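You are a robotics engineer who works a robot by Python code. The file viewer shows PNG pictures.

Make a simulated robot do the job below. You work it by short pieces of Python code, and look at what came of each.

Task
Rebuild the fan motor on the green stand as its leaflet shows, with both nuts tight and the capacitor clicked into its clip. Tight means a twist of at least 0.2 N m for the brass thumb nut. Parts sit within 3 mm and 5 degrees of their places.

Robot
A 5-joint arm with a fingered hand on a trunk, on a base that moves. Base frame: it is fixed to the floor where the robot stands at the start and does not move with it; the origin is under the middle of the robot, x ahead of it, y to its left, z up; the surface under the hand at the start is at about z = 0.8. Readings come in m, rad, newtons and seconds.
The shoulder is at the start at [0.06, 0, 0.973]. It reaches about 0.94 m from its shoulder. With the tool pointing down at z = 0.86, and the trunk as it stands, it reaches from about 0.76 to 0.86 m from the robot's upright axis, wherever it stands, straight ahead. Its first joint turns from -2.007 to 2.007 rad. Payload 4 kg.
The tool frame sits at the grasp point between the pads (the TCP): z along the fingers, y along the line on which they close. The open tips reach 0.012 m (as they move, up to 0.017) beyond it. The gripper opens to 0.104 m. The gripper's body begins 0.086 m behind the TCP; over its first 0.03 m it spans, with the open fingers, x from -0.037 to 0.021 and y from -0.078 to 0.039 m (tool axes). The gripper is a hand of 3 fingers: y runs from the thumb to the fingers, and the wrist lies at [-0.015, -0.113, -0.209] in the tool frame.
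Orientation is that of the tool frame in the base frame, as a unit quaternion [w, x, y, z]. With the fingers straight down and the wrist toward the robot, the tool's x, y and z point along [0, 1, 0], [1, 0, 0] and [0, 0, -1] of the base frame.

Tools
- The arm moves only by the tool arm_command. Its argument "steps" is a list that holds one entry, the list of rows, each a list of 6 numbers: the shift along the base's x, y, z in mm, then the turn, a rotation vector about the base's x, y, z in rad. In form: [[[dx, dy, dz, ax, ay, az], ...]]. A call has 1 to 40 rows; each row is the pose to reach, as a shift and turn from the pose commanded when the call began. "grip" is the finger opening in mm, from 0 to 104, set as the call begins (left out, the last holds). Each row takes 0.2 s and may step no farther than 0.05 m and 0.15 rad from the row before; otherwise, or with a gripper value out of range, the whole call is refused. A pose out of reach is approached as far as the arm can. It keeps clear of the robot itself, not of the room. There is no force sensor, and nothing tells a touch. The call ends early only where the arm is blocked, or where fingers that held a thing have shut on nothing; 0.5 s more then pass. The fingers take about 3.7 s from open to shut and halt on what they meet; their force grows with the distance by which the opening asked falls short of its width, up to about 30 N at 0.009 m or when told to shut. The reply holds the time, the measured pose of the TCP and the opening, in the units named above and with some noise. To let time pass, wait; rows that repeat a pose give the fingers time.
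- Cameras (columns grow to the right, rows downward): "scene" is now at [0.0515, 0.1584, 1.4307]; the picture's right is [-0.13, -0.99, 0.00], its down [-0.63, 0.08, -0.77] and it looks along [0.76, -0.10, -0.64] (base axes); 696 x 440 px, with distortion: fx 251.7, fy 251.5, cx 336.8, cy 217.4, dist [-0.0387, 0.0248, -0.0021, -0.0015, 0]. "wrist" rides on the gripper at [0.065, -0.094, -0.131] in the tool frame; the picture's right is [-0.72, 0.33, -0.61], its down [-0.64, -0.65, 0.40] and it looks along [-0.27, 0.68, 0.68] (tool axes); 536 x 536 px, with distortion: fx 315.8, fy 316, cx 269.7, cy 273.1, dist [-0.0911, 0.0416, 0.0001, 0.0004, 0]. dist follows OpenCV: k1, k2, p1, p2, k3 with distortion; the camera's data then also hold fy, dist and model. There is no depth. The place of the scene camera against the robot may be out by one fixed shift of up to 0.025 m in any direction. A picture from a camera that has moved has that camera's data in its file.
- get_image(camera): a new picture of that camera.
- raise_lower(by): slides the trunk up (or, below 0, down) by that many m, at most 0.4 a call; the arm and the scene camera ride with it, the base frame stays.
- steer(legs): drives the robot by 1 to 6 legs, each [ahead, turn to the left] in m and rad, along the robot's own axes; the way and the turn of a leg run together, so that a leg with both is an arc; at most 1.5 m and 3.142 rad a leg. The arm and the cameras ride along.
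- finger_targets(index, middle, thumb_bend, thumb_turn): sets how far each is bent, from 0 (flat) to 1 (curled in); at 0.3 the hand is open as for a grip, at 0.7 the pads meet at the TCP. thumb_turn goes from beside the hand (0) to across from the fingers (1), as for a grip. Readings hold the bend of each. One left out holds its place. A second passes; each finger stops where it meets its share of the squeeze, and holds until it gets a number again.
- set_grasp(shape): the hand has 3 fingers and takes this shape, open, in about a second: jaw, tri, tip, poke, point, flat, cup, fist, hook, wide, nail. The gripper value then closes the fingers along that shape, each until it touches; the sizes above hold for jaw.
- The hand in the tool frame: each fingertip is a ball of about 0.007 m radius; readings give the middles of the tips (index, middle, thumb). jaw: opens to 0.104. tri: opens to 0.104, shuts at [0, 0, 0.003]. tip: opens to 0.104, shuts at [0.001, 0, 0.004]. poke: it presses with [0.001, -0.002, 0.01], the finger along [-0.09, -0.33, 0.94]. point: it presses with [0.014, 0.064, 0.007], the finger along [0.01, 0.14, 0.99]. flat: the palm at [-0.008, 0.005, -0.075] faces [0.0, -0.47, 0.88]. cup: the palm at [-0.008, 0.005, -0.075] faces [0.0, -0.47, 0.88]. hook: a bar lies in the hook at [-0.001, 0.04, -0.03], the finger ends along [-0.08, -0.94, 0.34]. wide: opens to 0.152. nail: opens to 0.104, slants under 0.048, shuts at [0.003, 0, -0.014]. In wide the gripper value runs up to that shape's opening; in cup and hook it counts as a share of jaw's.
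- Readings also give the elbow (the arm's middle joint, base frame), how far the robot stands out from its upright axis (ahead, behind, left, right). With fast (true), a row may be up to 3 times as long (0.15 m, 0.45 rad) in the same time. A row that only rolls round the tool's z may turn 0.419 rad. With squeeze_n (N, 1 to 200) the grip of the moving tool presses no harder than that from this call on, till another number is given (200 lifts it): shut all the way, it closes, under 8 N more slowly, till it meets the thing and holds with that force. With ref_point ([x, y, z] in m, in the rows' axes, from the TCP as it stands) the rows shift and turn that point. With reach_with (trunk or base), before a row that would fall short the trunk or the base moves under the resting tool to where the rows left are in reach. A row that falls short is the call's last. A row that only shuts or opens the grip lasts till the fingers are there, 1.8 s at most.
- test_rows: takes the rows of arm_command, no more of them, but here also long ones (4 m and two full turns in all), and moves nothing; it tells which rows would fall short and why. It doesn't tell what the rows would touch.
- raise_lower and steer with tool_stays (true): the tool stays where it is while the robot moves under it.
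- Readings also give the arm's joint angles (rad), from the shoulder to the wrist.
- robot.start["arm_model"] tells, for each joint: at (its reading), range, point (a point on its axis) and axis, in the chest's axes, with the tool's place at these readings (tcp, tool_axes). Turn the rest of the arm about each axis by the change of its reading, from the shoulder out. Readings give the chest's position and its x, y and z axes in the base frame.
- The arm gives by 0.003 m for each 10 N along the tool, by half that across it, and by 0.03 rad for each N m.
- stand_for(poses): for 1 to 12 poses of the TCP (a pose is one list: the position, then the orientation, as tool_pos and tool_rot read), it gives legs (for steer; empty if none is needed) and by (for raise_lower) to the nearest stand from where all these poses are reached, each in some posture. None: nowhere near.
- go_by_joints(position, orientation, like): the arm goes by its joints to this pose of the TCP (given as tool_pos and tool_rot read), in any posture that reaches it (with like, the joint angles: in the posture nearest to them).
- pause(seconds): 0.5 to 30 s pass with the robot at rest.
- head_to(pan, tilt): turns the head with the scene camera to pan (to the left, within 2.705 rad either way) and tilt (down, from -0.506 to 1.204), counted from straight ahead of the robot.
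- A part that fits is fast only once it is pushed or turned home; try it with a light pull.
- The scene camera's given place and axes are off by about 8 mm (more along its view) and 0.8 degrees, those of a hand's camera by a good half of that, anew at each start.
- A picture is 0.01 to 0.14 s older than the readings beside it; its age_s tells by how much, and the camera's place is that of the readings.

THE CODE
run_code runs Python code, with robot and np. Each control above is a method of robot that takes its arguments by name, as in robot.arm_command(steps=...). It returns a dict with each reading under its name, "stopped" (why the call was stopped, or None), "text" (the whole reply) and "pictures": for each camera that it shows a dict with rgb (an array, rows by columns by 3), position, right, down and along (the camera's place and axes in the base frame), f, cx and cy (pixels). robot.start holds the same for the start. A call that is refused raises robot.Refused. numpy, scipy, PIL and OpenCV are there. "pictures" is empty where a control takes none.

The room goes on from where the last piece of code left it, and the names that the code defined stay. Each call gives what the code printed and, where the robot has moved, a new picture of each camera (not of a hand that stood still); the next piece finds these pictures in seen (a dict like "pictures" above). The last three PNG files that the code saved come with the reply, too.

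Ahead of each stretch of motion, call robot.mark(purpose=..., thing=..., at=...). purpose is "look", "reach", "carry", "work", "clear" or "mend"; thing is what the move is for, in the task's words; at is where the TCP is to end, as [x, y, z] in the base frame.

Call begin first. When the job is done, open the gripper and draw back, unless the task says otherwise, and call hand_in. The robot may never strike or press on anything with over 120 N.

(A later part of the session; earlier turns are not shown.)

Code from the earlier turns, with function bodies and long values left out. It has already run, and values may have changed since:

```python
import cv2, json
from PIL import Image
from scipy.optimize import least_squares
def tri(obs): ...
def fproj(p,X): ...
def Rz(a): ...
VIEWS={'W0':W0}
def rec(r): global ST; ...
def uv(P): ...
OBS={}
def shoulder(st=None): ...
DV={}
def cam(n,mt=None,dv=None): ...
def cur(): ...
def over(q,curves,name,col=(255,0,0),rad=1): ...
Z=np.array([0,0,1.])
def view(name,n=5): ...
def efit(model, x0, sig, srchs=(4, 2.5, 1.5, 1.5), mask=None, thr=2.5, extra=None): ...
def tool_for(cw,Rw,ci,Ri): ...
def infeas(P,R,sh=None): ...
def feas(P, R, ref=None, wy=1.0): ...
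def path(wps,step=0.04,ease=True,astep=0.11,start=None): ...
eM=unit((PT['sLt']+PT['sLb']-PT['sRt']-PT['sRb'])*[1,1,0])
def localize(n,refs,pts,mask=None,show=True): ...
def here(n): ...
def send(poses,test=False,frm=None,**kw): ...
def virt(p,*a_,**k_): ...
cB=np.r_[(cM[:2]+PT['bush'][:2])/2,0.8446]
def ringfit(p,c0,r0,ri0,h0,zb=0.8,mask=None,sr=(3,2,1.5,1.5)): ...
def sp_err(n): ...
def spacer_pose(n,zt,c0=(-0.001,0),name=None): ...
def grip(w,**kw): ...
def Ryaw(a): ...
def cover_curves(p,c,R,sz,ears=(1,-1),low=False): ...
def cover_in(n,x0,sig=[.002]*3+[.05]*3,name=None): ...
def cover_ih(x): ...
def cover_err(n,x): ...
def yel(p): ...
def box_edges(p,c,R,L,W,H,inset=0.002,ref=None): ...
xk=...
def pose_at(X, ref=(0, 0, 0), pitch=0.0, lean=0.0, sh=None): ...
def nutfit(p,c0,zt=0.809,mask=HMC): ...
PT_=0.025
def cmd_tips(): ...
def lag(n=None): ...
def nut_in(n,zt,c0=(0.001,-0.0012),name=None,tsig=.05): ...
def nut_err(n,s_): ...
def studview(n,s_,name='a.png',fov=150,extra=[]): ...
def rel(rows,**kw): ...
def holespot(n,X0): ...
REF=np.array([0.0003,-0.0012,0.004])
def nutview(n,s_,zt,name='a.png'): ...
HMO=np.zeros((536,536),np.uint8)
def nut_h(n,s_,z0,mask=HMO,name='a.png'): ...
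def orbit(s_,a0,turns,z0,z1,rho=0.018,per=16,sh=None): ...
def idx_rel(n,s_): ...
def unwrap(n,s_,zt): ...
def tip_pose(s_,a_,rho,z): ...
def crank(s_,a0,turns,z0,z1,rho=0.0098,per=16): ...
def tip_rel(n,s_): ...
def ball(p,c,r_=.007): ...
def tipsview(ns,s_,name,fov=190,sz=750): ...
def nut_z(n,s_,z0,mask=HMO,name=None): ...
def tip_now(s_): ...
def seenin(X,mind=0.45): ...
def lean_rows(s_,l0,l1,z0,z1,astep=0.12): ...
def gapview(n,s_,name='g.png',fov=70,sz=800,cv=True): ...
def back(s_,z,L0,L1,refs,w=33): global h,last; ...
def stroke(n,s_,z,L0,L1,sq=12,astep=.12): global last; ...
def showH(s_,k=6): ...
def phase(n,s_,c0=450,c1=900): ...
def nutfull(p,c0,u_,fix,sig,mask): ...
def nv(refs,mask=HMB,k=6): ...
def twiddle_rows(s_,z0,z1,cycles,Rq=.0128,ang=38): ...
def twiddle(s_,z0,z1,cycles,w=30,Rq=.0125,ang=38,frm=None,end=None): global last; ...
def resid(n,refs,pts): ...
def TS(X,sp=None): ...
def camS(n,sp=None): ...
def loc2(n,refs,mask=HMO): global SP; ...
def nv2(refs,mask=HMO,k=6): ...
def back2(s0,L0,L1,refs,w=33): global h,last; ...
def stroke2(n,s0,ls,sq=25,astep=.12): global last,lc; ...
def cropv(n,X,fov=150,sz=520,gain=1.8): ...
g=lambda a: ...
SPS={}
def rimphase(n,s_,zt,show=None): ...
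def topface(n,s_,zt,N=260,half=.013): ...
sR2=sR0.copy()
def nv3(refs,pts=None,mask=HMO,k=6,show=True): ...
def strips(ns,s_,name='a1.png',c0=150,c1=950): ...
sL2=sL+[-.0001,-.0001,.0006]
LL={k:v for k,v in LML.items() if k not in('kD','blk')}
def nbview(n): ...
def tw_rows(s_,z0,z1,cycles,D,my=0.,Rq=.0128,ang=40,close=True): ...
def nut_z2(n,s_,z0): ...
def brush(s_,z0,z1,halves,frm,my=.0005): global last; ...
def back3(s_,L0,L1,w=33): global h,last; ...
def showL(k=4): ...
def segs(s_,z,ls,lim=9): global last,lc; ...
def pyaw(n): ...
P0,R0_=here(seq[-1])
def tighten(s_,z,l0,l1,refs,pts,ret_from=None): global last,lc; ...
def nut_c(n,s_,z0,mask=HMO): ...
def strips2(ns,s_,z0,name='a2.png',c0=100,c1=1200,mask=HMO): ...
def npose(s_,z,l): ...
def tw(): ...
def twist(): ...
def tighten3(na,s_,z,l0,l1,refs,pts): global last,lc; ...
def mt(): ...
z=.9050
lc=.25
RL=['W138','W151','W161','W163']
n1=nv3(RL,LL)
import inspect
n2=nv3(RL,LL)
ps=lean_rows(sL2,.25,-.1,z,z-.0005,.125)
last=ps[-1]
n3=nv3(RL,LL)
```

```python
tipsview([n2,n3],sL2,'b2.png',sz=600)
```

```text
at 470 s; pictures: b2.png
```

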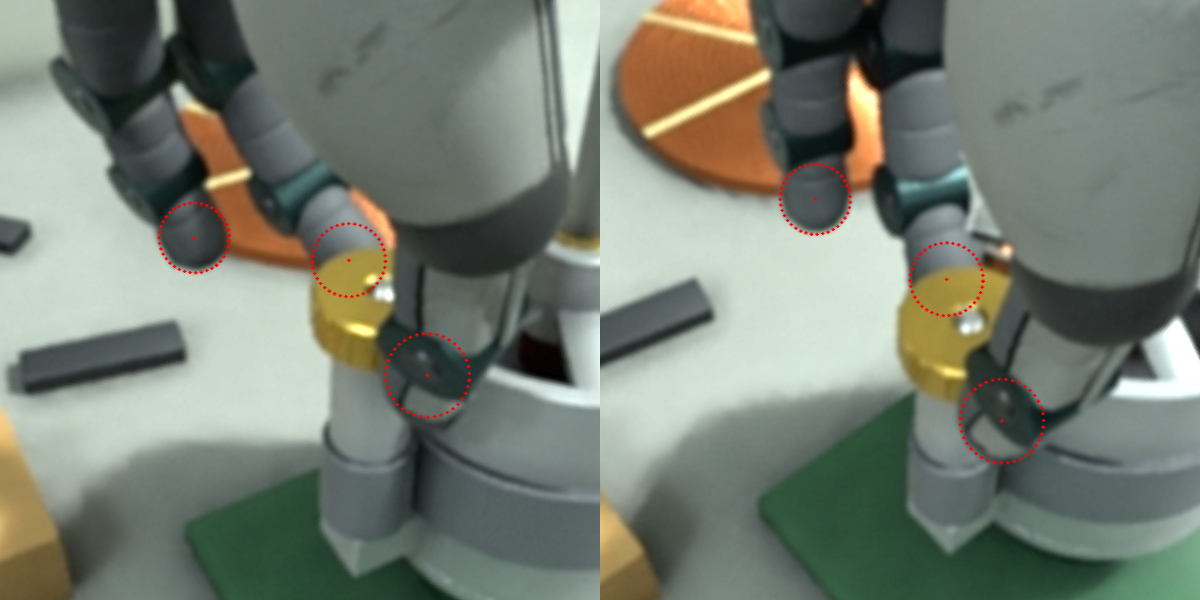

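```python
rec(robot.finger_targets(thumb_turn=.96,thumb_bend=.72));mt()
n4=nv3(RL,LL)
strips([n1,n2,n3,n4],sL2,'a2.png',100,1100)
tipsview([n3,n4],sL2,'a1.png',sz=600)
```

```text
t 471.3 stop None pos [0.6408, -0.2588, 0.9117] rot [-0.028, 0.746, 0.663, 0.044] w 0.0265 base [0.0323, -0.2524, -0.658] chest [0.0322, -0.2507, 1.0503] q [-0.675, 0.405, 0.0, 1.976, 0.0, 0.091, 0.168]
   offset 19.3 gap 21.5 [[-0.0097, 0.0113, 0.005], [0.0096, 0.0044, -0.0015]] [0.4, 0.66, 0.78, 0.98]
W181 dv [ 0.1  -0.65 -0.41  0.57 -0.82 -0.12] 16 pts, med 0.07 bad []
at 471 s; pictures: scene, wrist, a2.png, a1.png
```

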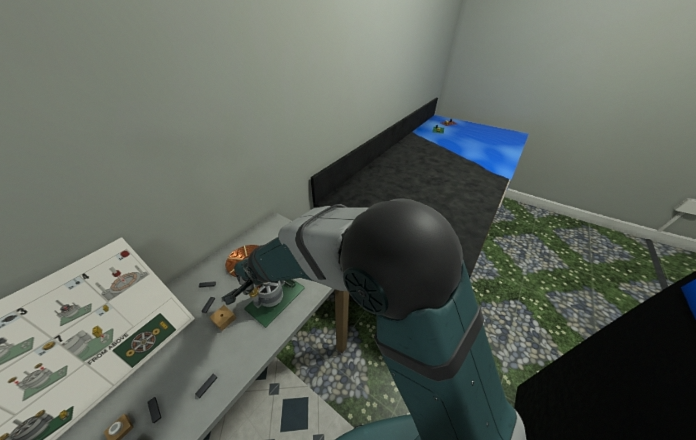

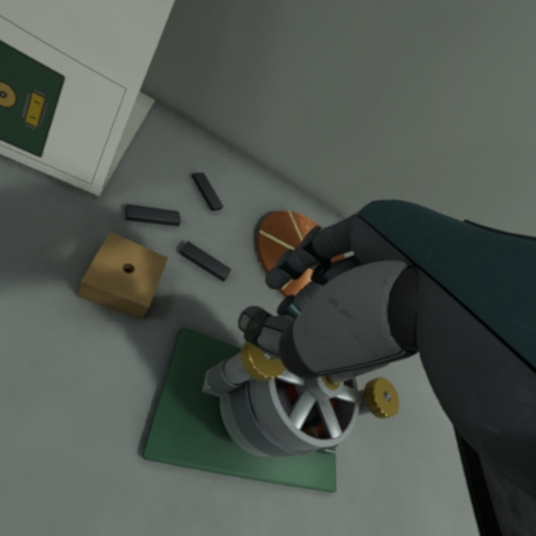

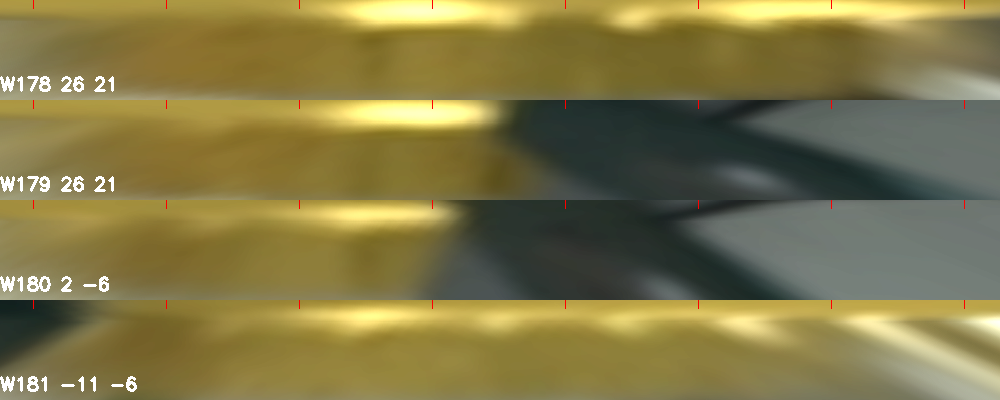

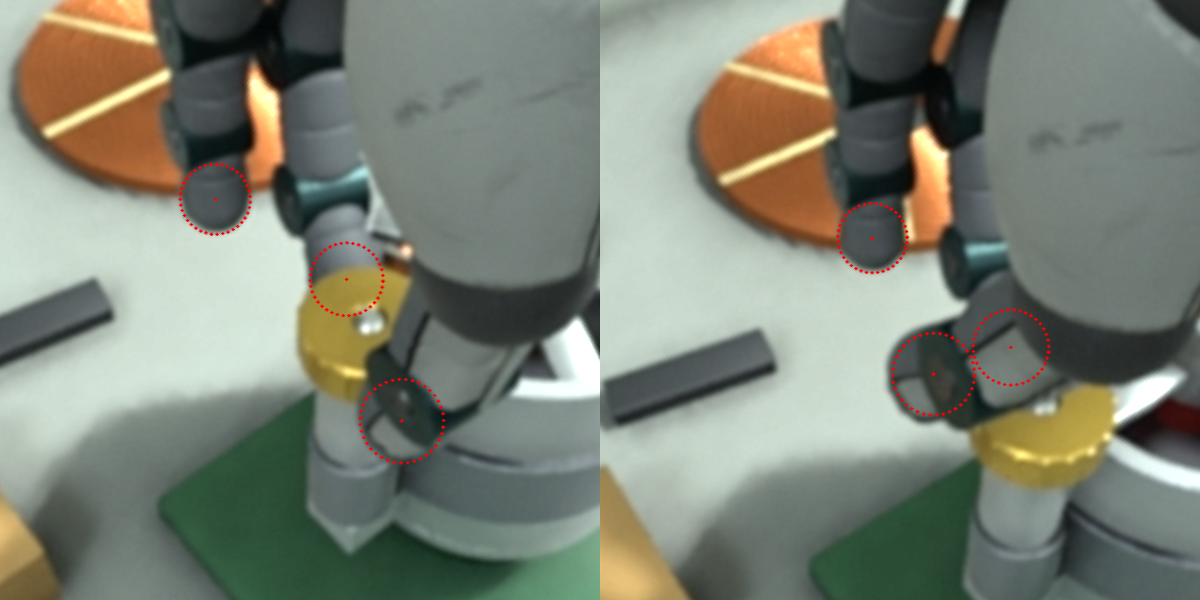

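```python
for n in [n2,n3,n4]:
    p=cam(n);T=p['P']+np.array(VIEWS[n]['st']['fingertips'])@p['R'].T
    print(n,(T-np.r_[sL2[:2],.9102])*1000)
print(last[0],cur()[0],here(n4)[0])
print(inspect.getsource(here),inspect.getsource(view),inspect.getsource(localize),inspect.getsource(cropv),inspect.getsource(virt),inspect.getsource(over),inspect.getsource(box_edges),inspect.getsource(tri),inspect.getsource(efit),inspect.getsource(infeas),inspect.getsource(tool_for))
for k in ['clF','clN','clL','clR']:print(k,OBS[k])
print(xk)
```

```text
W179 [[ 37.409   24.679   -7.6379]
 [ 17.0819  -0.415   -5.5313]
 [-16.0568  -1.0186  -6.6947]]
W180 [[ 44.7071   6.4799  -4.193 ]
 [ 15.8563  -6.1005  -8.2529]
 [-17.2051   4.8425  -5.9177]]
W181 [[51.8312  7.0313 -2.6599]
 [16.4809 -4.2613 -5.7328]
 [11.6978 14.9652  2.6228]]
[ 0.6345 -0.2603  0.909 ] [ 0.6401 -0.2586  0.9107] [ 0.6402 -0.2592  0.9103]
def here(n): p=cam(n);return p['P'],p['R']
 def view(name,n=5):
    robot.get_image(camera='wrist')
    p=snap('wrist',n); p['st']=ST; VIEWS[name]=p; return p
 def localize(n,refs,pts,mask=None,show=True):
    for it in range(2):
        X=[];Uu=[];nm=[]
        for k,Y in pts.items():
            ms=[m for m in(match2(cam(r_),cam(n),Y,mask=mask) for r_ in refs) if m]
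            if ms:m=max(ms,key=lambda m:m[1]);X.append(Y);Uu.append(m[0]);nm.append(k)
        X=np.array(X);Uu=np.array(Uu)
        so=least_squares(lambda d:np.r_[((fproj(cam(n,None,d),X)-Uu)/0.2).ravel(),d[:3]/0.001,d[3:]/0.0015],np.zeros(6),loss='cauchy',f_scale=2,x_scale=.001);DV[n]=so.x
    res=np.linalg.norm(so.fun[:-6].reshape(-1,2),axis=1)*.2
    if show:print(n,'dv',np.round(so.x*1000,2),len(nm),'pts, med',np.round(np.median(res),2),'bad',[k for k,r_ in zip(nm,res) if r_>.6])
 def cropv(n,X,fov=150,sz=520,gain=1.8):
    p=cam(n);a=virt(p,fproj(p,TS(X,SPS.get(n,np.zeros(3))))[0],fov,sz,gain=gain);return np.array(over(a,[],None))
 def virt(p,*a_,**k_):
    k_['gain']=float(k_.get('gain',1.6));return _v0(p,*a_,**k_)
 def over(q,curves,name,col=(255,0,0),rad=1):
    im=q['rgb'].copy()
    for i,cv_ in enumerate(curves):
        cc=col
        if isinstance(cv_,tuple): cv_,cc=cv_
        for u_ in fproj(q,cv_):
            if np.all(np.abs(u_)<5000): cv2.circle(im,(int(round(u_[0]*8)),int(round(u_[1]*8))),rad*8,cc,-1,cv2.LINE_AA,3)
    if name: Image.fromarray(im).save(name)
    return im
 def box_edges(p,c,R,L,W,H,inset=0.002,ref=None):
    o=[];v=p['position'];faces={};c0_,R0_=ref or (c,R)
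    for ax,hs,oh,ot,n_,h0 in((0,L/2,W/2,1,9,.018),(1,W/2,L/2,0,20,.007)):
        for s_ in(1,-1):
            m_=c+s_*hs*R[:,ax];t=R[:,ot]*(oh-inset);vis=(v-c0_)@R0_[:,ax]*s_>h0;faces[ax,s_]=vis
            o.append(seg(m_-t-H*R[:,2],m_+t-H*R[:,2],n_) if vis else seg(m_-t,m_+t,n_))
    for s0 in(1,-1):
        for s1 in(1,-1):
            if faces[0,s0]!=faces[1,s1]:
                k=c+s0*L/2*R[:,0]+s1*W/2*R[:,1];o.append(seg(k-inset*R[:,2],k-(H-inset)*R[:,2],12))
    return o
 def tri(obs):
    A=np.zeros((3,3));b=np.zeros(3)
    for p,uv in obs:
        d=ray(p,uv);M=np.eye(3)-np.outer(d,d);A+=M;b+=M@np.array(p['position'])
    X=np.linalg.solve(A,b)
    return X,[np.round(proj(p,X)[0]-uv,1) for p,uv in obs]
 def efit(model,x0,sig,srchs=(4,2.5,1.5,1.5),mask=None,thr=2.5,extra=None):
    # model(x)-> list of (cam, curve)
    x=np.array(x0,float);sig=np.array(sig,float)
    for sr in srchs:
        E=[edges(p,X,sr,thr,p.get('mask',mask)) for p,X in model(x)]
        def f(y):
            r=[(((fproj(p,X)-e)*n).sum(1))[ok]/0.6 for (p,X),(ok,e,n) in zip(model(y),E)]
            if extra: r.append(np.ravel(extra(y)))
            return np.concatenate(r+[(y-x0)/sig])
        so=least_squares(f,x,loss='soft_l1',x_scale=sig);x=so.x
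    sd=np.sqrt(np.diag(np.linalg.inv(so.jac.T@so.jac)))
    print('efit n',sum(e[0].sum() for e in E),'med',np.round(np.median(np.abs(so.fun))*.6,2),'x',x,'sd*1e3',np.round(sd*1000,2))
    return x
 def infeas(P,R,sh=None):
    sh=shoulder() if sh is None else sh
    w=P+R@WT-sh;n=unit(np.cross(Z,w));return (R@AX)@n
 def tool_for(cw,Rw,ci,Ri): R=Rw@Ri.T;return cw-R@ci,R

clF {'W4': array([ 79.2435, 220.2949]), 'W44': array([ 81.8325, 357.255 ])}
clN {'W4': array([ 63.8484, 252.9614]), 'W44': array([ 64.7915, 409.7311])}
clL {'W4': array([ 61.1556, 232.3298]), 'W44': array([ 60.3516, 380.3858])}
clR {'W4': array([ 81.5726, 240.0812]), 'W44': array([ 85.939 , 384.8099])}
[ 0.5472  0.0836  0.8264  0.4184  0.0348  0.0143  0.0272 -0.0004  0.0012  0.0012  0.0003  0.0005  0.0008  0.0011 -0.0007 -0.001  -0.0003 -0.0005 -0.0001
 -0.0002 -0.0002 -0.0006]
at 471 s; pictures: none, as the robot has not moved
```

```python
CL={}
for k in ['clF','clN','clL','clR']:
    CL[k],e=tri([(cam(n),u) for n,u in OBS[k].items()]);print(k,CL[k],e)
cC=np.array([.652,-.390,.812])
ns=['W4','W44','W72_1','W73','W75','W84','W111','W124','W164']
ims=[]
for n in ns:
    d=np.linalg.norm(cam(n)['position']-cC);print(n,cam(n)['position'],d)
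    a=cropv(n,cC,fov=316*.075/d,sz=450,gain=2.0);cv2.putText(a,n,(5,20),0,.6,(255,255,0),2);ims.append(a)
Image.fromarray(np.vstack([np.hstack(ims[i:i+3]) for i in (0,3,6)])).save('a1.png')
```

```text
clF [ 0.6698 -0.3861  0.8222] [array([-0.4, -0. ]), array([ 0.5, -0.1])]
clN [ 0.6292 -0.3917  0.8221] [array([-0.5, -0. ]), array([ 0.6, -0.1])]
clL [ 0.6481 -0.3794  0.8218] [array([-0.4, -0. ]), array([ 0.5, -0.1])]
clR [ 0.6506 -0.3982  0.8219] [array([-0.4, -0. ]), array([ 0.5, -0.1])]
W4 [ 0.4684 -0.4291  1.1311] 0.3702357881719942
W44 [ 0.5949 -0.3652  1.1174] 0.31166399579362863
W72_1 [ 0.5237 -0.2825  1.0477] 0.2891064459548749
W73 [ 0.5655 -0.2789  1.0578] 0.2832602280183087
W75 [ 0.5203 -0.2878  1.007 ] 0.25653672839643743
W84 [ 0.5208 -0.2872  1.0055] 0.2553416145869927
W111 [ 0.566  -0.2784  1.0639] 0.2885897702506399
W124 [ 0.4707 -0.2366  0.9637] 0.2817976418455925
W164 [ 0.5421 -0.2776  1.022 ] 0.2623015453717469
at 471 s; pictures: a1.png
```

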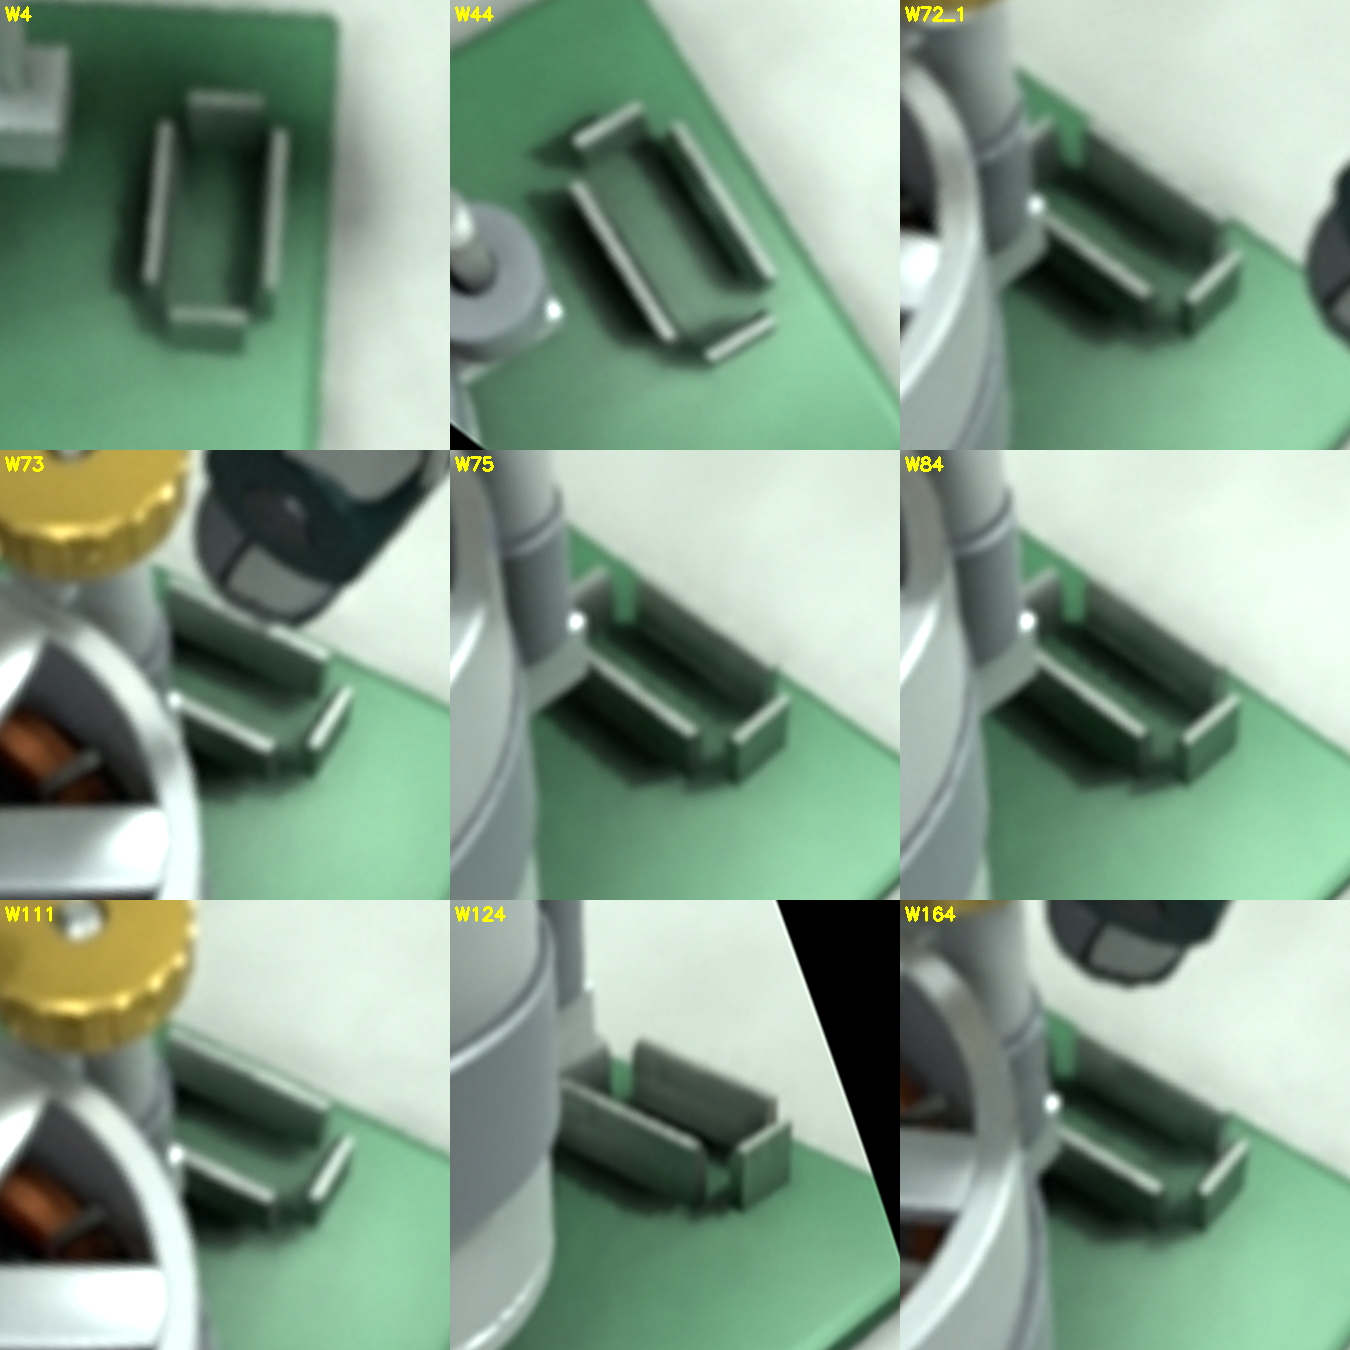

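```python
clk={'W4':dict(Nl=(172,314),Nr=(246,318),Ln=(151,282),Lf=(165,124),Rn=(272,288),Rf=(281,130),Fl=(191,98),Fr=(262,101)),
'W44':dict(Nl=(257,357),Nr=(324,321),Ln=(221,338),Lf=(126,185),Rn=(322,282),Rf=(225,124),Fl=(127,143),Fr=(191,105)),
'W73':dict(Nl=(313,295),Nr=(351,239),Ln=(271,298),Rn=(328,205)),
'W75':dict(Nl=(287,290),Nr=(339,249),Ln=(244,286)),
'W111':dict(Nl=(313,296),Nr=(351,239),Ln=(272,299)),
'W124':dict(Nl=(292,250),Nr=(340,223),Ln=(248,248),Rn=(326,197),Rf=(188,140)),
'W164':dict(Nl=(304,291),Nr=(347,243),Ln=(260,290))}
VC={}
for n in clk:
    p=cam(n);d=np.linalg.norm(p['position']-cC);VC[n]=virt(p,fproj(p,TS(cC,SPS.get(n,np.zeros(3))))[0],316*.075/d,450,gain=2.0)
def clip_pts(x):
    c=x[:3];e=np.array([np.cos(x[3]),np.sin(x[3]),0]);m=np.cross(Z,e);a,b,la,lb=x[4:8]
    return dict(Nl=c-a*e+lb*m,Nr=c-a*e-lb*m,Fl=c+a*e+lb*m,Fr=c+a*e-lb*m,Ln=c+b*m-la*e,Lf=c+b*m+la*e,Rn=c-b*m-la*e,Rf=c-b*m+la*e)
def f(x):
    Q=clip_pts(x);return np.concatenate([fproj(VC[n],Q[k])[0]-u for n in clk for k,u in clk[n].items()])
so=least_squares(f,[.65,-.389,.82,.14,.02,.0095,.015,.006],x_scale=.001);xc=so.x
print(xc,np.degrees(xc[3]),np.round(so.fun.reshape(-1,2),1).tolist())
print('rel to axis',(xc[:2]-cB[:2])@eM[:2],np.cross(eM[:2],xc[:2]-cB[:2]), 'stud dir',np.degrees(np.arctan2(*(sL2-sR2)[1::-1]))-90)
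print({n:SPS.get(n) for n in clk},{n:DV.get(n) for n in clk})
```

```text
[ 0.6508 -0.3886  0.8197  0.1309  0.0203  0.0096  0.0147  0.006 ] 7.499129261061016 [[-5.0, -2.2], [-4.0, -0.9], [-3.3, -2.2], [-0.3, 2.2], [-4.7, 0.1], [-1.5, 3.9], [-1.8, 2.0], [-1.9, 3.7], [-4.4, -6.6], [-7.8, -8.5], [-5.6, -5.5], [-3.2, -5.7], [-4.6, -10.1], [-1.2, -3.4], [-2.1, -3.1], [-3.4, -1.4], [3.8, 0.7], [1.7, -0.3], [3.8, -0.5], [5.2, 1.8], [1.3, 2.5], [1.1, 1.0], [2.1, -0.2], [4.2, 0.1], [1.8, -0.3], [3.3, -0.9], [1.8, 2.2], [2.5, -1.6], [3.2, 0.5], [3.9, 3.1], [9.1, -0.5], [1.0, 0.9], [1.2, -0.8], [2.4, -0.3]]
rel to axis -0.07742155188358026 0.0007234172745247697 stud dir 8.422414454724162
{'W4': None, 'W44': None, 'W73': None, 'W75': None, 'W111': None, 'W124': None, 'W164': None} {'W4': array([-0.0002,  0.    , -0.    ,  0.0006,  0.0005,  0.0003]), 'W44': array([-0.001 ,  0.0005,  0.001 ,  0.001 ,  0.0006, -0.0039]), 'W73': array([ 0.0001,  0.0003, -0.0001, -0.0007,  0.0014,  0.0009]), 'W75': array([ 0.0015,  0.0011,  0.0004, -0.0012, -0.0012,  0.0026]), 'W111': array([ 0.0004,  0.0003, -0.0003, -0.0009,  0.0009,  0.0013]), 'W124': array([ 0.0007, -0.0007, -0.0004, -0.0001,  0.0001,  0.0009]), 'W164': array([0.0009, 0.001 , 0.0007, 0.    , 0.0012, 0.0011])}
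at 471 s; pictures: none, as the robot has not moved
```

```python
ck=xk[:3].copy()
good=[]
for n in VIEWS:
    try:
        p=cam(n);u=fproj(p,ck)[0];d=np.linalg.norm(p['position']-ck)
        if 15<u[0]<520 and 15<u[1]<520 and (ck-p['position'])@p['along']>0.55*d: good.append((n,round(d,3)))
    except Exception as e: pass
print(good)
seen_=set()
for n in VIEWS:
    s=VIEWS[n].get('st')
    if s and 'fingertips' in s:
        key=tuple(np.round(s['bend'],1))
        if key not in seen_:
            seen_.add(key);print(n,s.get('grasp'),s.get('shape'),s['bend'],s['fingertips'],s.get('width',s.get('opening')))
print(ST.keys())
```

```text
[('W0', np.float64(0.332)), ('W11', np.float64(0.271)), ('W33', np.float64(0.227)), ('W34', np.float64(0.212)), ('W35', np.float64(0.213)), ('W36', np.float64(0.227)), ('W51', np.float64(0.324))]
W0 None jaw [0.3, 0.3, 0.3, 0.97] [[0.006, 0.0582, 0.0033], [-0.0109, 0.0592, 0.0035], [0.0001, -0.0596, 0.0018]] 0.1036
W9 None jaw [0.42, 0.43, 0.45, 0.99] [[0.0058, 0.0422, 0.0049], [-0.0119, 0.0418, 0.0037], [-0.0002, -0.0419, 0.0033]] 0.0715
W17 None jaw [0.55, 0.54, 0.55, 1.0] [[0.0069, 0.0274, 0.0031], [-0.0109, 0.0269, 0.0043], [-0.0003, -0.0278, 0.0033]] 0.0404
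W18 None jaw [0.61, 0.61, 0.6, 1.0] [[0.0066, 0.0171, 0.0041], [-0.011, 0.0191, 0.0038], [0.0, -0.0196, 0.003]] 0.0246
W19 None jaw [0.66, 0.66, 0.64, 1.0] [[0.006, 0.0116, 0.004], [-0.0103, 0.0133, 0.0044], [0.0002, -0.0163, 0.0033]] 0.013
W20 None jaw [0.72, 0.72, 0.7, 1.0] [[0.0062, -0.0008, 0.0026], [-0.0108, 0.0022, 0.0026], [-0.0023, -0.0044, 0.0014]] 0.0
W23 None tip [0.64, 0.93, 0.64, 1.0] [[-0.0001, 0.0136, 0.0038], [-0.0086, -0.0035, -0.0477], [-0.0001, -0.0146, 0.0029]] 0.0163
W25 None tip [0.68, 0.98, 0.7, 1.0] [[0.0021, 0.0084, 0.0045], [-0.0088, -0.003, -0.0539], [0.0003, -0.0086, 0.0034]] 0.0033
W40 None jaw [0.51, 0.51, 0.51, 1.0] [[0.0063, 0.033, 0.0046], [-0.0115, 0.0316, 0.0038], [-0.0003, -0.0333, 0.0034]] 0.0483
W41 None jaw [0.35, 0.35, 0.34, 0.98] [[0.0061, 0.053, 0.0045], [-0.0104, 0.0524, 0.0047], [0.0005, -0.0542, 0.0032]] 0.0928
W43 None jaw [0.45, 0.44, 0.47, 0.99] [[0.0067, 0.0404, 0.0039], [-0.0115, 0.0394, 0.0038], [0.0016, -0.0404, 0.0032]] 0.0643
W51 None tip [0.31, 0.93, 0.33, 0.97] [[-0.0003, 0.0566, 0.0031], [-0.009, -0.0042, -0.0466], [0.0011, -0.0595, 0.0014]] 0.0956
W56 None tip [0.63, 1.0, 0.62, 1.0] [[0.0007, 0.0152, 0.0052], [-0.0082, -0.0017, -0.0577], [-0.0002, -0.0195, 0.0036]] 0.0159
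W62 None tip [0.5, 0.93, 0.52, 1.0] [[-0.0004, 0.0317, 0.0045], [-0.0085, -0.0039, -0.0475], [-0.0001, -0.0317, 0.0029]] 0.0483
W71 None tip [0.45, 0.93, 0.47, 1.0] [[0.0002, 0.0378, 0.0039], [-0.0075, -0.0041, -0.047], [-0.001, -0.0332, 0.0024]] 0.0595
W72_0 None tip [0.56, 0.93, 0.52, 1.0] [[0.0004, 0.0242, 0.0045], [-0.0075, -0.0041, -0.047], [0.0005, -0.0323, 0.003]] 0.0434
W107 None tip [0.66, 1.0, 0.62, 1.0] [[0.0027, 0.013, 0.0027], [-0.0086, -0.0032, -0.0573], [-0.0056, -0.0182, 0.0024]] 0.0169
W110 None tip [0.71, 1.0, 0.78, 0.97] [[0.0018, 0.0044, 0.0003], [-0.0086, -0.0032, -0.0573], [0.0131, 0.0149, -0.0127]] 0.0116
W111 None tip [0.67, 0.93, 0.71, 1.0] [[0.0013, 0.011, 0.0029], [-0.0091, -0.004, -0.0471], [-0.0001, -0.0053, 0.0021]] 0.0066
W137 None tri [0.31, 0.34, 0.35, 1.0] [[0.0073, 0.056, 0.0046], [-0.0088, 0.0546, 0.0051], [0.0003, -0.0582, 0.0026]] 0.0957
W145 None tri [0.64, 0.66, 0.63, 1.0] [[0.011, 0.0135, 0.0041], [-0.0102, 0.0138, 0.0026], [-0.0014, -0.0145, 0.0024]] 0.0141
W170 None fingers [0.4, 0.57, 0.54, 0.96] [[0.0059, 0.0451, 0.0041], [-0.0085, 0.0248, 0.004], [0.0094, -0.0258, 0.0027]] 0.0562
W171 None fingers [0.4, 0.57, 0.56, 0.96] [[0.0059, 0.0451, 0.0041], [-0.0085, 0.0248, 0.004], [0.0087, -0.0242, 0.0031]] 0.056
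W172 None fingers [0.4, 0.64, 0.66, 1.0] [[0.0059, 0.0451, 0.0041], [-0.014, 0.0138, 0.0053], [-0.0006, -0.0192, 0.0051]] 0.0494
W175 None fingers [0.4, 0.66, 0.67, 1.0] [[0.0059, 0.0451, 0.0041], [-0.0097, 0.0129, 0.0043], [-0.003, -0.0177, 0.0045]] 0.0485
W181 None fingers [0.4, 0.66, 0.78, 0.98] [[0.0059, 0.0451, 0.0041], [-0.0097, 0.0113, 0.005], [0.0096, 0.0044, -0.0015]] 0.0265
dict_keys(['stopped', 't', 'tool_pos', 'tool_rot', 'width', 'shape', 'bend', 'fingertips', 'joint angles', 'elbow', 'trunk travel left (down, up)', 'robot x, y, heading', 'stands out', 'chest position', 'chest axes', 'head pan, tilt'])
at 471 s; pictures: none, as the robot has not moved
```

```python
ims=[];VK={}
ek=np.array([np.cos(xk[3]),np.sin(xk[3]),0])
for n in ['W0','W11','W33','W34','W36','W51']:
    p=cam(n);X=ck+.03*ek-.01*Z;d=np.linalg.norm(p['position']-X);print(n,p['position'])
    q=virt(p,fproj(p,X)[0],316*.14/d,560,gain=1.7);VK[n]=q
    a=over(q,[np.array([ck+t*ek for t in (-.0175,0,.0175,.03,.04,.05)])],None,rad=2);cv2.putText(a,n,(5,20),0,.6,(255,255,0),2);ims.append(a)
Image.fromarray(np.vstack([np.hstack(ims[i:i+3]) for i in (0,3)])).save('a1.png')
```

```text
W0 [0.4731 0.0763 1.1504]
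W11 [0.4764 0.0952 1.0883]
W33 [0.449  0.2235 0.9756]
W34 [0.4518 0.233  0.9426]
W36 [0.4496 0.2337 0.9661]
W51 [0.388  0.1229 1.1053]
at 471 s; pictures: a1.png
```

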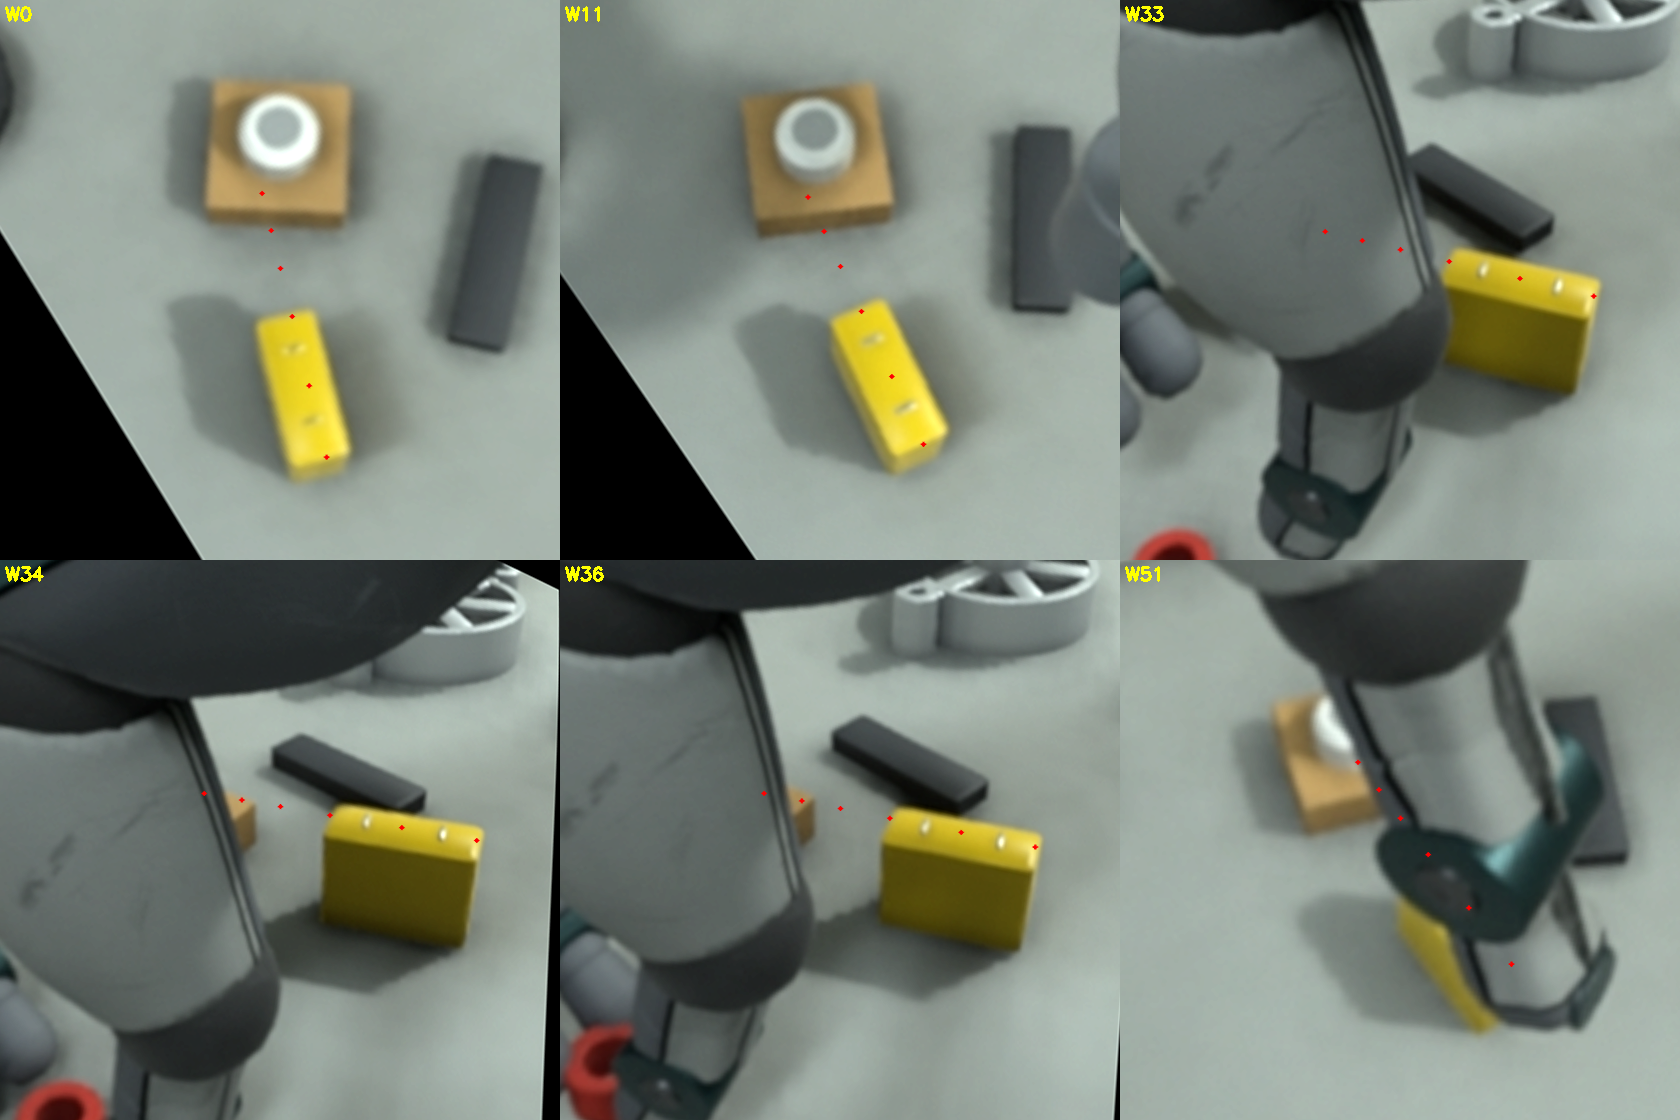

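```python
from scipy.optimize import brentq
def yawof(R): return np.arctan2(R[1,1],R[0,1])
def cpose(X,yaw,sh=None):
    l=brentq(lambda l:yawof(pose_at(X,REF,PT_,l,sh)[1])-yaw,-.7,.7);return pose_at(X,REF,PT_,l,sh),l
(Pk,Rk),lk=cpose(ck-.005*Z,xk[3]);print(Pk,Rk,lk,np.degrees(lk))
Rp=Rz(xc[3]-xk[3])@Rk;Pp=np.r_[xc[:2],.829]-Rp@REF
h_=np.array([np.cos(-1.447),np.sin(-1.447),0]);b=np.r_[ST['robot x, y, heading'][:2],0];sh1=b+.06*h_+Z*shoulder()[2]
d=brentq(lambda d:infeas(Pp,Rp,sh1+d*h_),-1,1);print('drive',d,uv(sh1+d*h_),uv(b+d*h_),np.linalg.norm((Pp-sh1-d*h_)[:2]),ST['stands out'])
P0,R0_=last
w1=(P0+[.017,.008,.016],R0_);w2=feas(P0+[.018,.045,.04],R0_)
Pa=Pk+[0,0,.065]
ps=path([feas(*w1),w2,feas(Pk+[.02,-.05,.10],Rk),(Pa,Rk)],step=.04,start=last)
ps=[feas(P0+[.007,.002,.004],R0_)]+ps
for P,R in ps:print(P,np.degrees(yawof(R)))
send(ps+[(Pk+[0,0,.03],Rk),(Pk,Rk)],test=True,frm=last)
```

```text
[0.5486 0.0832 0.8253] [[-0.4044  0.9135 -0.0453]
 [ 0.8994  0.4061  0.1618]
 [ 0.1662  0.0246 -0.9858]] -0.1669525181354166 -9.565674668240707
Traceback (most recent call last):
  File "code178", line 8, in <module>
    d=brentq(lambda d:infeas(Pp,Rp,sh1+d*h_),-1,1);print('drive',d,uv(sh1+d*h_),uv(b+d*h_),np.linalg.norm((Pp-sh1-d*h_)[:2]),ST['stands out'])
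                                                                   ~~^^^^^^^^^^
  File "code7", line 3, in uv
    def uv(P): return np.round([P[:2]@U[:2],P[:2]@V[:2]],4)
                                ~~~~~^~~~~~
ValueError: matmul: Input operand 1 has a mismatch in its core dimension 0, with gufunc signature (n?,k),(k,m?)->(n?,m?) (size 800 is different from 2)
at 471 s; pictures: none, as the robot has not moved
```

```python
def uv(P):
    a=np.radians(7.5);return np.round([P[0]*np.cos(a)+P[1]*np.sin(a),-P[0]*np.sin(a)+P[1]*np.cos(a)],4)
print('drive',d,uv(sh1+d*h_),uv(b+d*h_),np.linalg.norm((Pp-sh1-d*h_)[:2]),ST['stands out'])
P0,R0_=last
w1=(P0+[.017,.008,.016],R0_);w2=feas(P0+[.018,.045,.04],R0_)
Pa=Pk+[0,0,.065]
ps=path([feas(*w1),w2,feas(Pk+[.02,-.05,.10],Rk),(Pa,Rk)],step=.04,start=last)
for P,R in ps:print(P,np.degrees(yawof(R)))
send(ps+[(Pk+[0,0,.03],Rk),(Pk,Rk)],test=True,frm=last)
```

```text
drive 0.30913311323576576 [-0.0035 -0.6236] [-0.0031 -0.5636] 0.618296917702524 [0.539, 0.286, 0.409, 0.326]
[ 0.6441 -0.2558  0.918 ] -6.637203096372796
[ 0.6519 -0.2381  0.9342] -6.035693867339737
[ 0.6486 -0.2036  0.9479] -3.979462687109604
[ 0.6359 -0.1662  0.9443] 0.11308119530500374
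[ 0.6233 -0.1288  0.9408] 4.237796865482451
[ 0.6107 -0.0914  0.9372] 8.381916364303073
[ 0.598  -0.0539  0.9336] 12.53181040943203
[ 0.5854 -0.0165  0.9301] 16.673720373755145
[0.5728 0.0209 0.9265] 20.794508482512537
[0.5603 0.0539 0.9109] 22.906218299392577
[0.5523 0.0739 0.8968] 23.636354931124714
[0.5486 0.0832 0.8903] 23.970909397486274
every row is in reach
fingertips at the last pose, as now bent (base frame): [[0.587, 0.107, 0.824], [0.563, 0.079, 0.82], [0.548, 0.093, 0.83]]
at 471 s; pictures: scene, wrist
```

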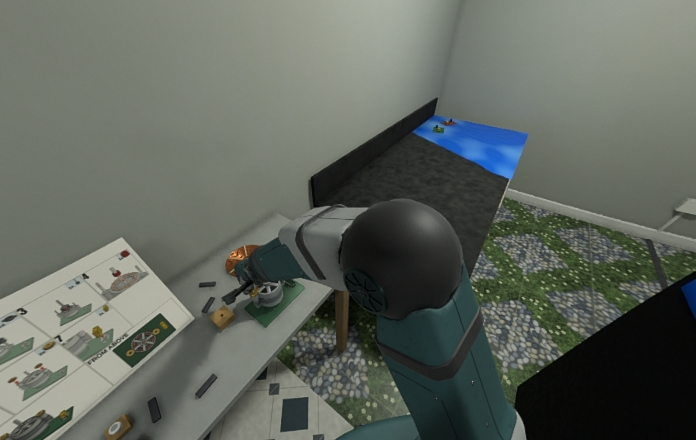

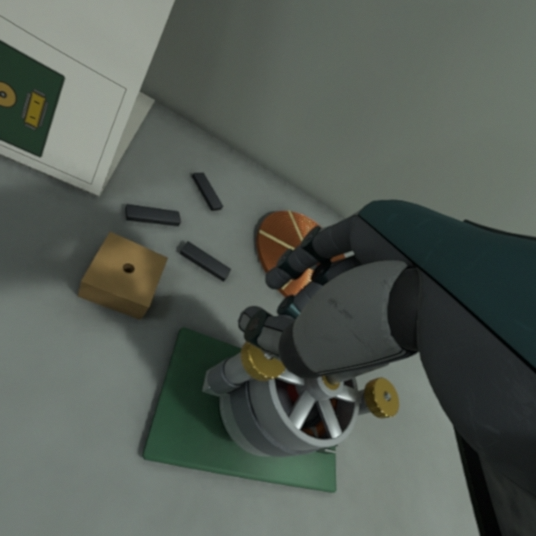

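```python
ps=[feas(P0+[.008,0,.004],R0_),feas(P0+[.018,0,.017],R0_)]
ps+=path([feas(P0+[.016,.045,.04],R0_),feas(Pk+[.02,-.05,.09],Rk),(Pk+[0,0,.055],Rk)],step=.04,start=ps[-1])
robot.mark(purpose='reach',thing='capacitor',at=[float(v) for v in Pk])
send(ps,frm=last);last=ps[-1]
rec(robot.set_grasp(shape='tip'))
view('K0',6)
p=cam('K0');X=ck-.01*Z
q=virt(p,fproj(p,X)[0],130,800,gain=1.7)
over(q,box_edges(p,ck,Rz(xk[3]),.0348,.0143,.0265),'a1.png')
print(ST['fingertips'])
```

```text
t 474.6 stop None pos [0.551, 0.0828, 0.8805] rot [-0.063, 0.542, 0.836, 0.054] w 0.0348 base [0.0322, -0.2523, -0.66] chest [0.0312, -0.2514, 1.051] q [-1.286, 0.55, 0.0, 1.855, 0.0, 0.049, 0.262]
  err [ 2.8532 -0.1761  0.2771] [-0.0021  0.     -0.0011] bend [0.4, 0.74, 0.73, 1.0]
t 475.5 stop None pos [0.5503, 0.0843, 0.881] rot [-0.063, 0.542, 0.836, 0.054] w 0.0912 base [0.0322, -0.2523, -0.66] chest [0.0313, -0.2513, 1.051] q [-1.288, 0.55, 0.0, 1.857, 0.0, 0.047, 0.264]
[[-0.0003, 0.0582, 0.0016], [-0.0083, -0.0043, -0.0465], [0.0002, -0.0574, 0.0025]]
at 478 s; pictures: scene, wrist, a1.png
```

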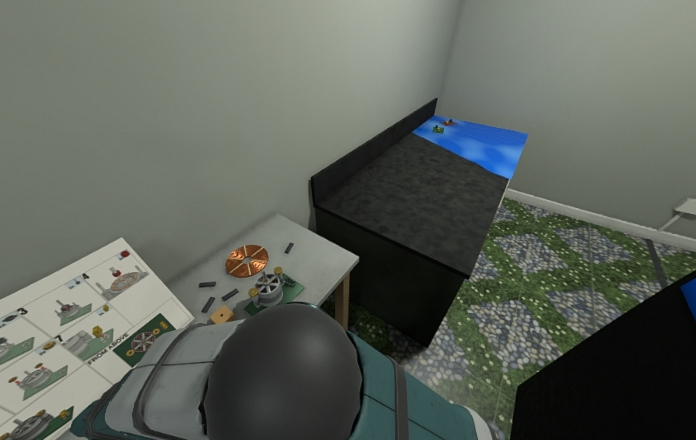

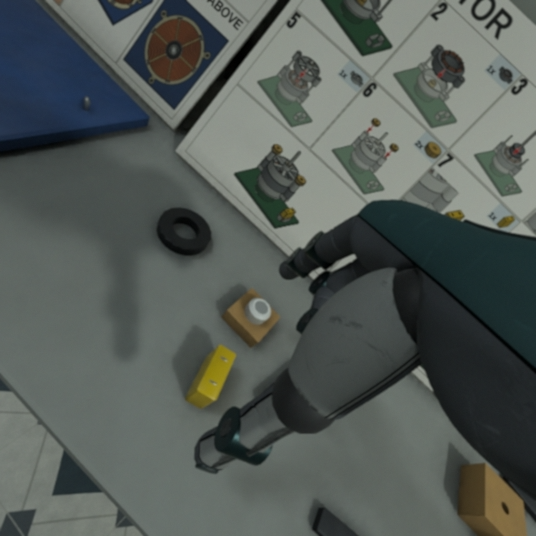

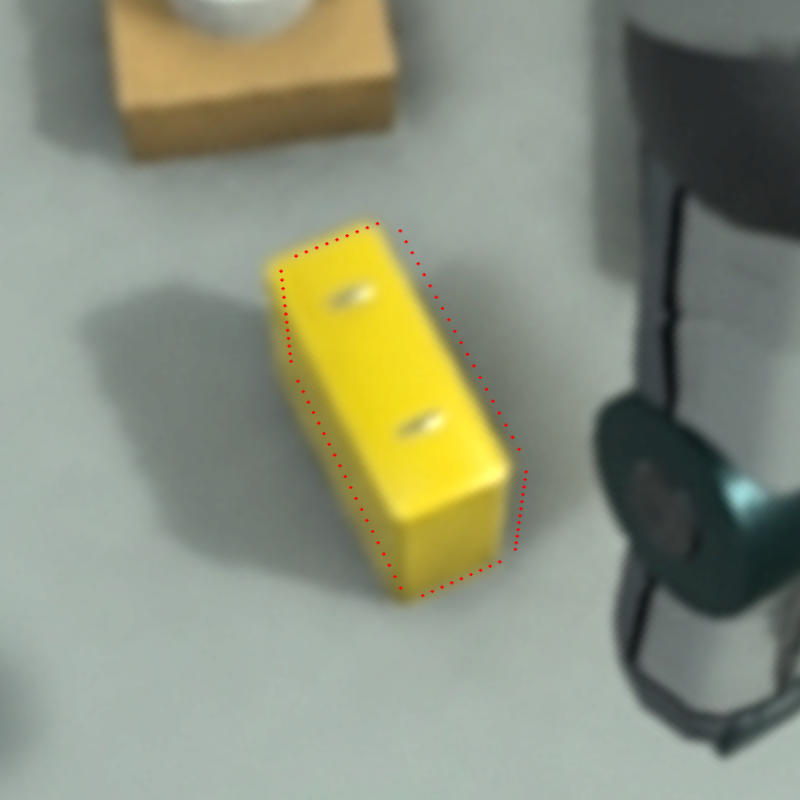

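```python
KL,KW,KH=.0348,.0143,.0265
def kfit(ns,x0,sig=(.004,.004,.001,.05,.0005,.0005,.0005),srchs=(5,3,2,1.5),mask=None):
    Y=[yel(cam(n)) for n in ns];r0=(np.array(x0[:3]),Rz(x0[3]))
    return efit(lambda x:[(p,e) for p in Y for e in box_edges(p,x[:3],Rz(x[3]),*x[4:7],ref=r0)],np.array(x0),sig,srchs,mask=mask,thr=10)
k0=kfit(['K0'],[*ck,xk[3],KL,KW,KH])
(Pk,Rk),lk=cpose(k0[:3]-.005*Z,k0[3]);print(Pk,lk,np.degrees(k0[3]))
off=here('K0')[0]-last[0];print('off',off)
ps=[(Pk+[0,0,dz],Rk) for dz in (.052,.046,.038,.03,.023,.019,.018)]
send(ps,frm=last,grip=50,squeeze_n=12);last=ps[-1]
view('K1',6);print(ST['fingertips'],ST['width'])
p=cam('K1');q=virt(p,fproj(p,k0[:3])[0],190,800,gain=1.7)
T=p['P']+np.array(ST['fingertips'])@p['R'].T
over(q,box_edges(p,k0[:3],Rz(k0[3]),*k0[4:7])+[ball(p,t) for t in T],'a1.png')
```

```text
efit n 82 med 0.24 x [0.5474 0.0852 0.8263 0.4432 0.0342 0.0139 0.0294] sd*1e3 [0.55 0.07 0.98 7.82 0.35 0.18 0.92]
[0.5488 0.0849 0.8253] -0.14950511934707955 25.391477635848297
off [0.002  0.001  0.0003]
t 482.2 stop None pos [0.5484, 0.0841, 0.8433] rot [-0.057, 0.532, 0.844, 0.048] w 0.0492 base [0.0322, -0.2523, -0.66] chest [0.0313, -0.2513, 1.051] q [-1.292, 0.625, 0.0, 1.855, 0.0, -0.019, 0.236]
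  err [ 0.228  -0.3728  0.1804] [-0.0035  0.0029  0.0004] bend [0.51, 0.93, 0.51, 1.0]
[[0.0002, 0.0329, 0.0037], [-0.0083, -0.0043, -0.0465], [0.0004, -0.0322, 0.0032]] 0.0492
at 482 s; pictures: scene, wrist, a1.png
```

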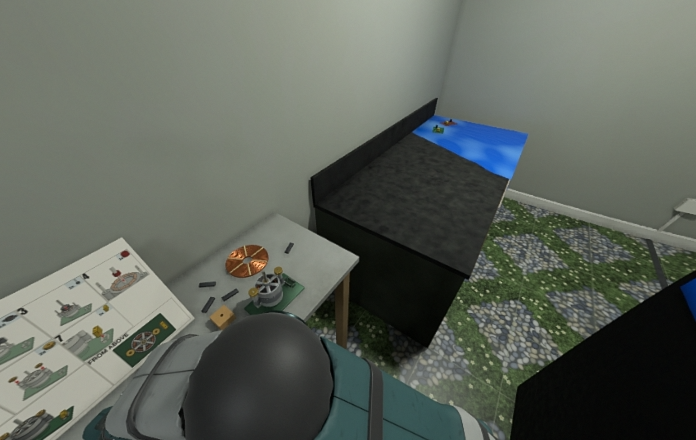

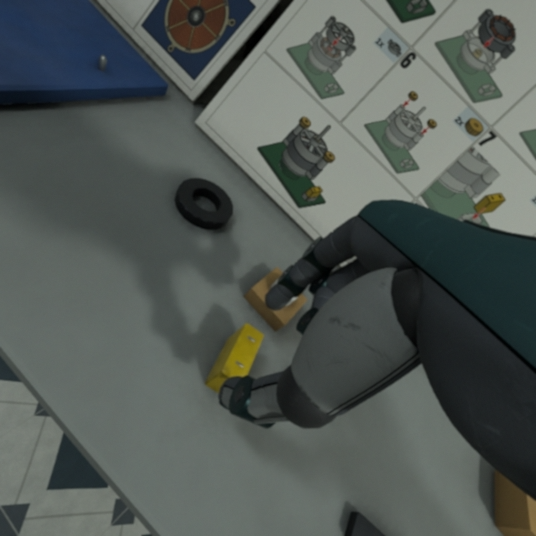

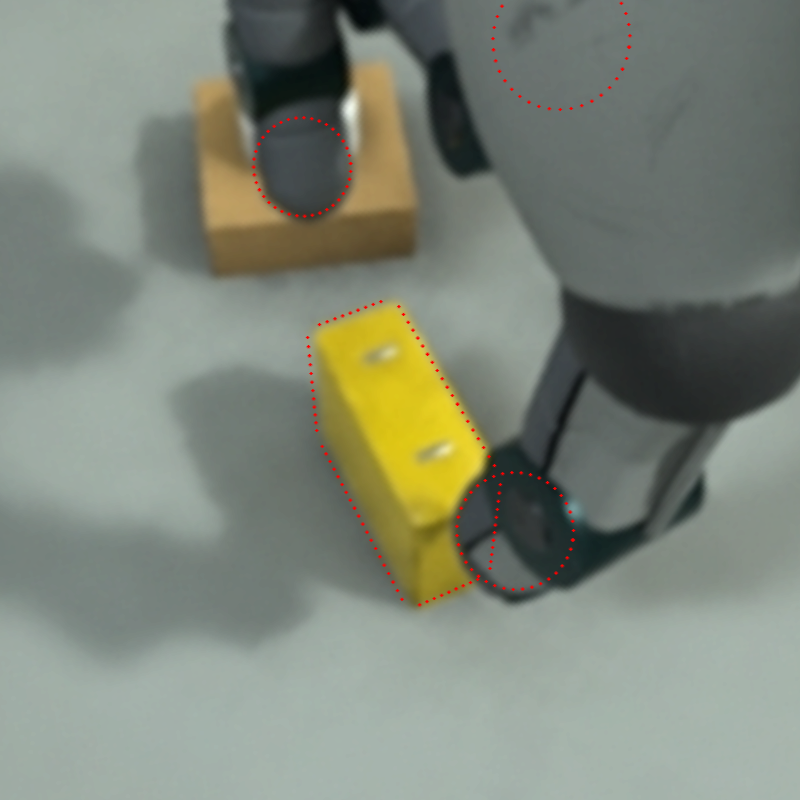

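```python
def tipmask(n,r=.011):
    p=cam(n);m=np.zeros((536,536),np.uint8);T=p['P']+np.array(VIEWS[n]['st']['fingertips'])@p['R'].T
    for t in T[[0,2]]:
        u=fproj(p,t)[0];rr=np.linalg.norm(fproj(p,t+r*np.array(p['right']))[0]-u);cv2.circle(m,(int(u[0]),int(u[1])),int(rr),1,-1)
    return m>0
print(HMO.dtype,HMO.shape,HMO[400,450],HMO[50,50])
```

```text
uint8 (536, 536) 1 0
at 482 s; pictures: none, as the robot has not moved
```

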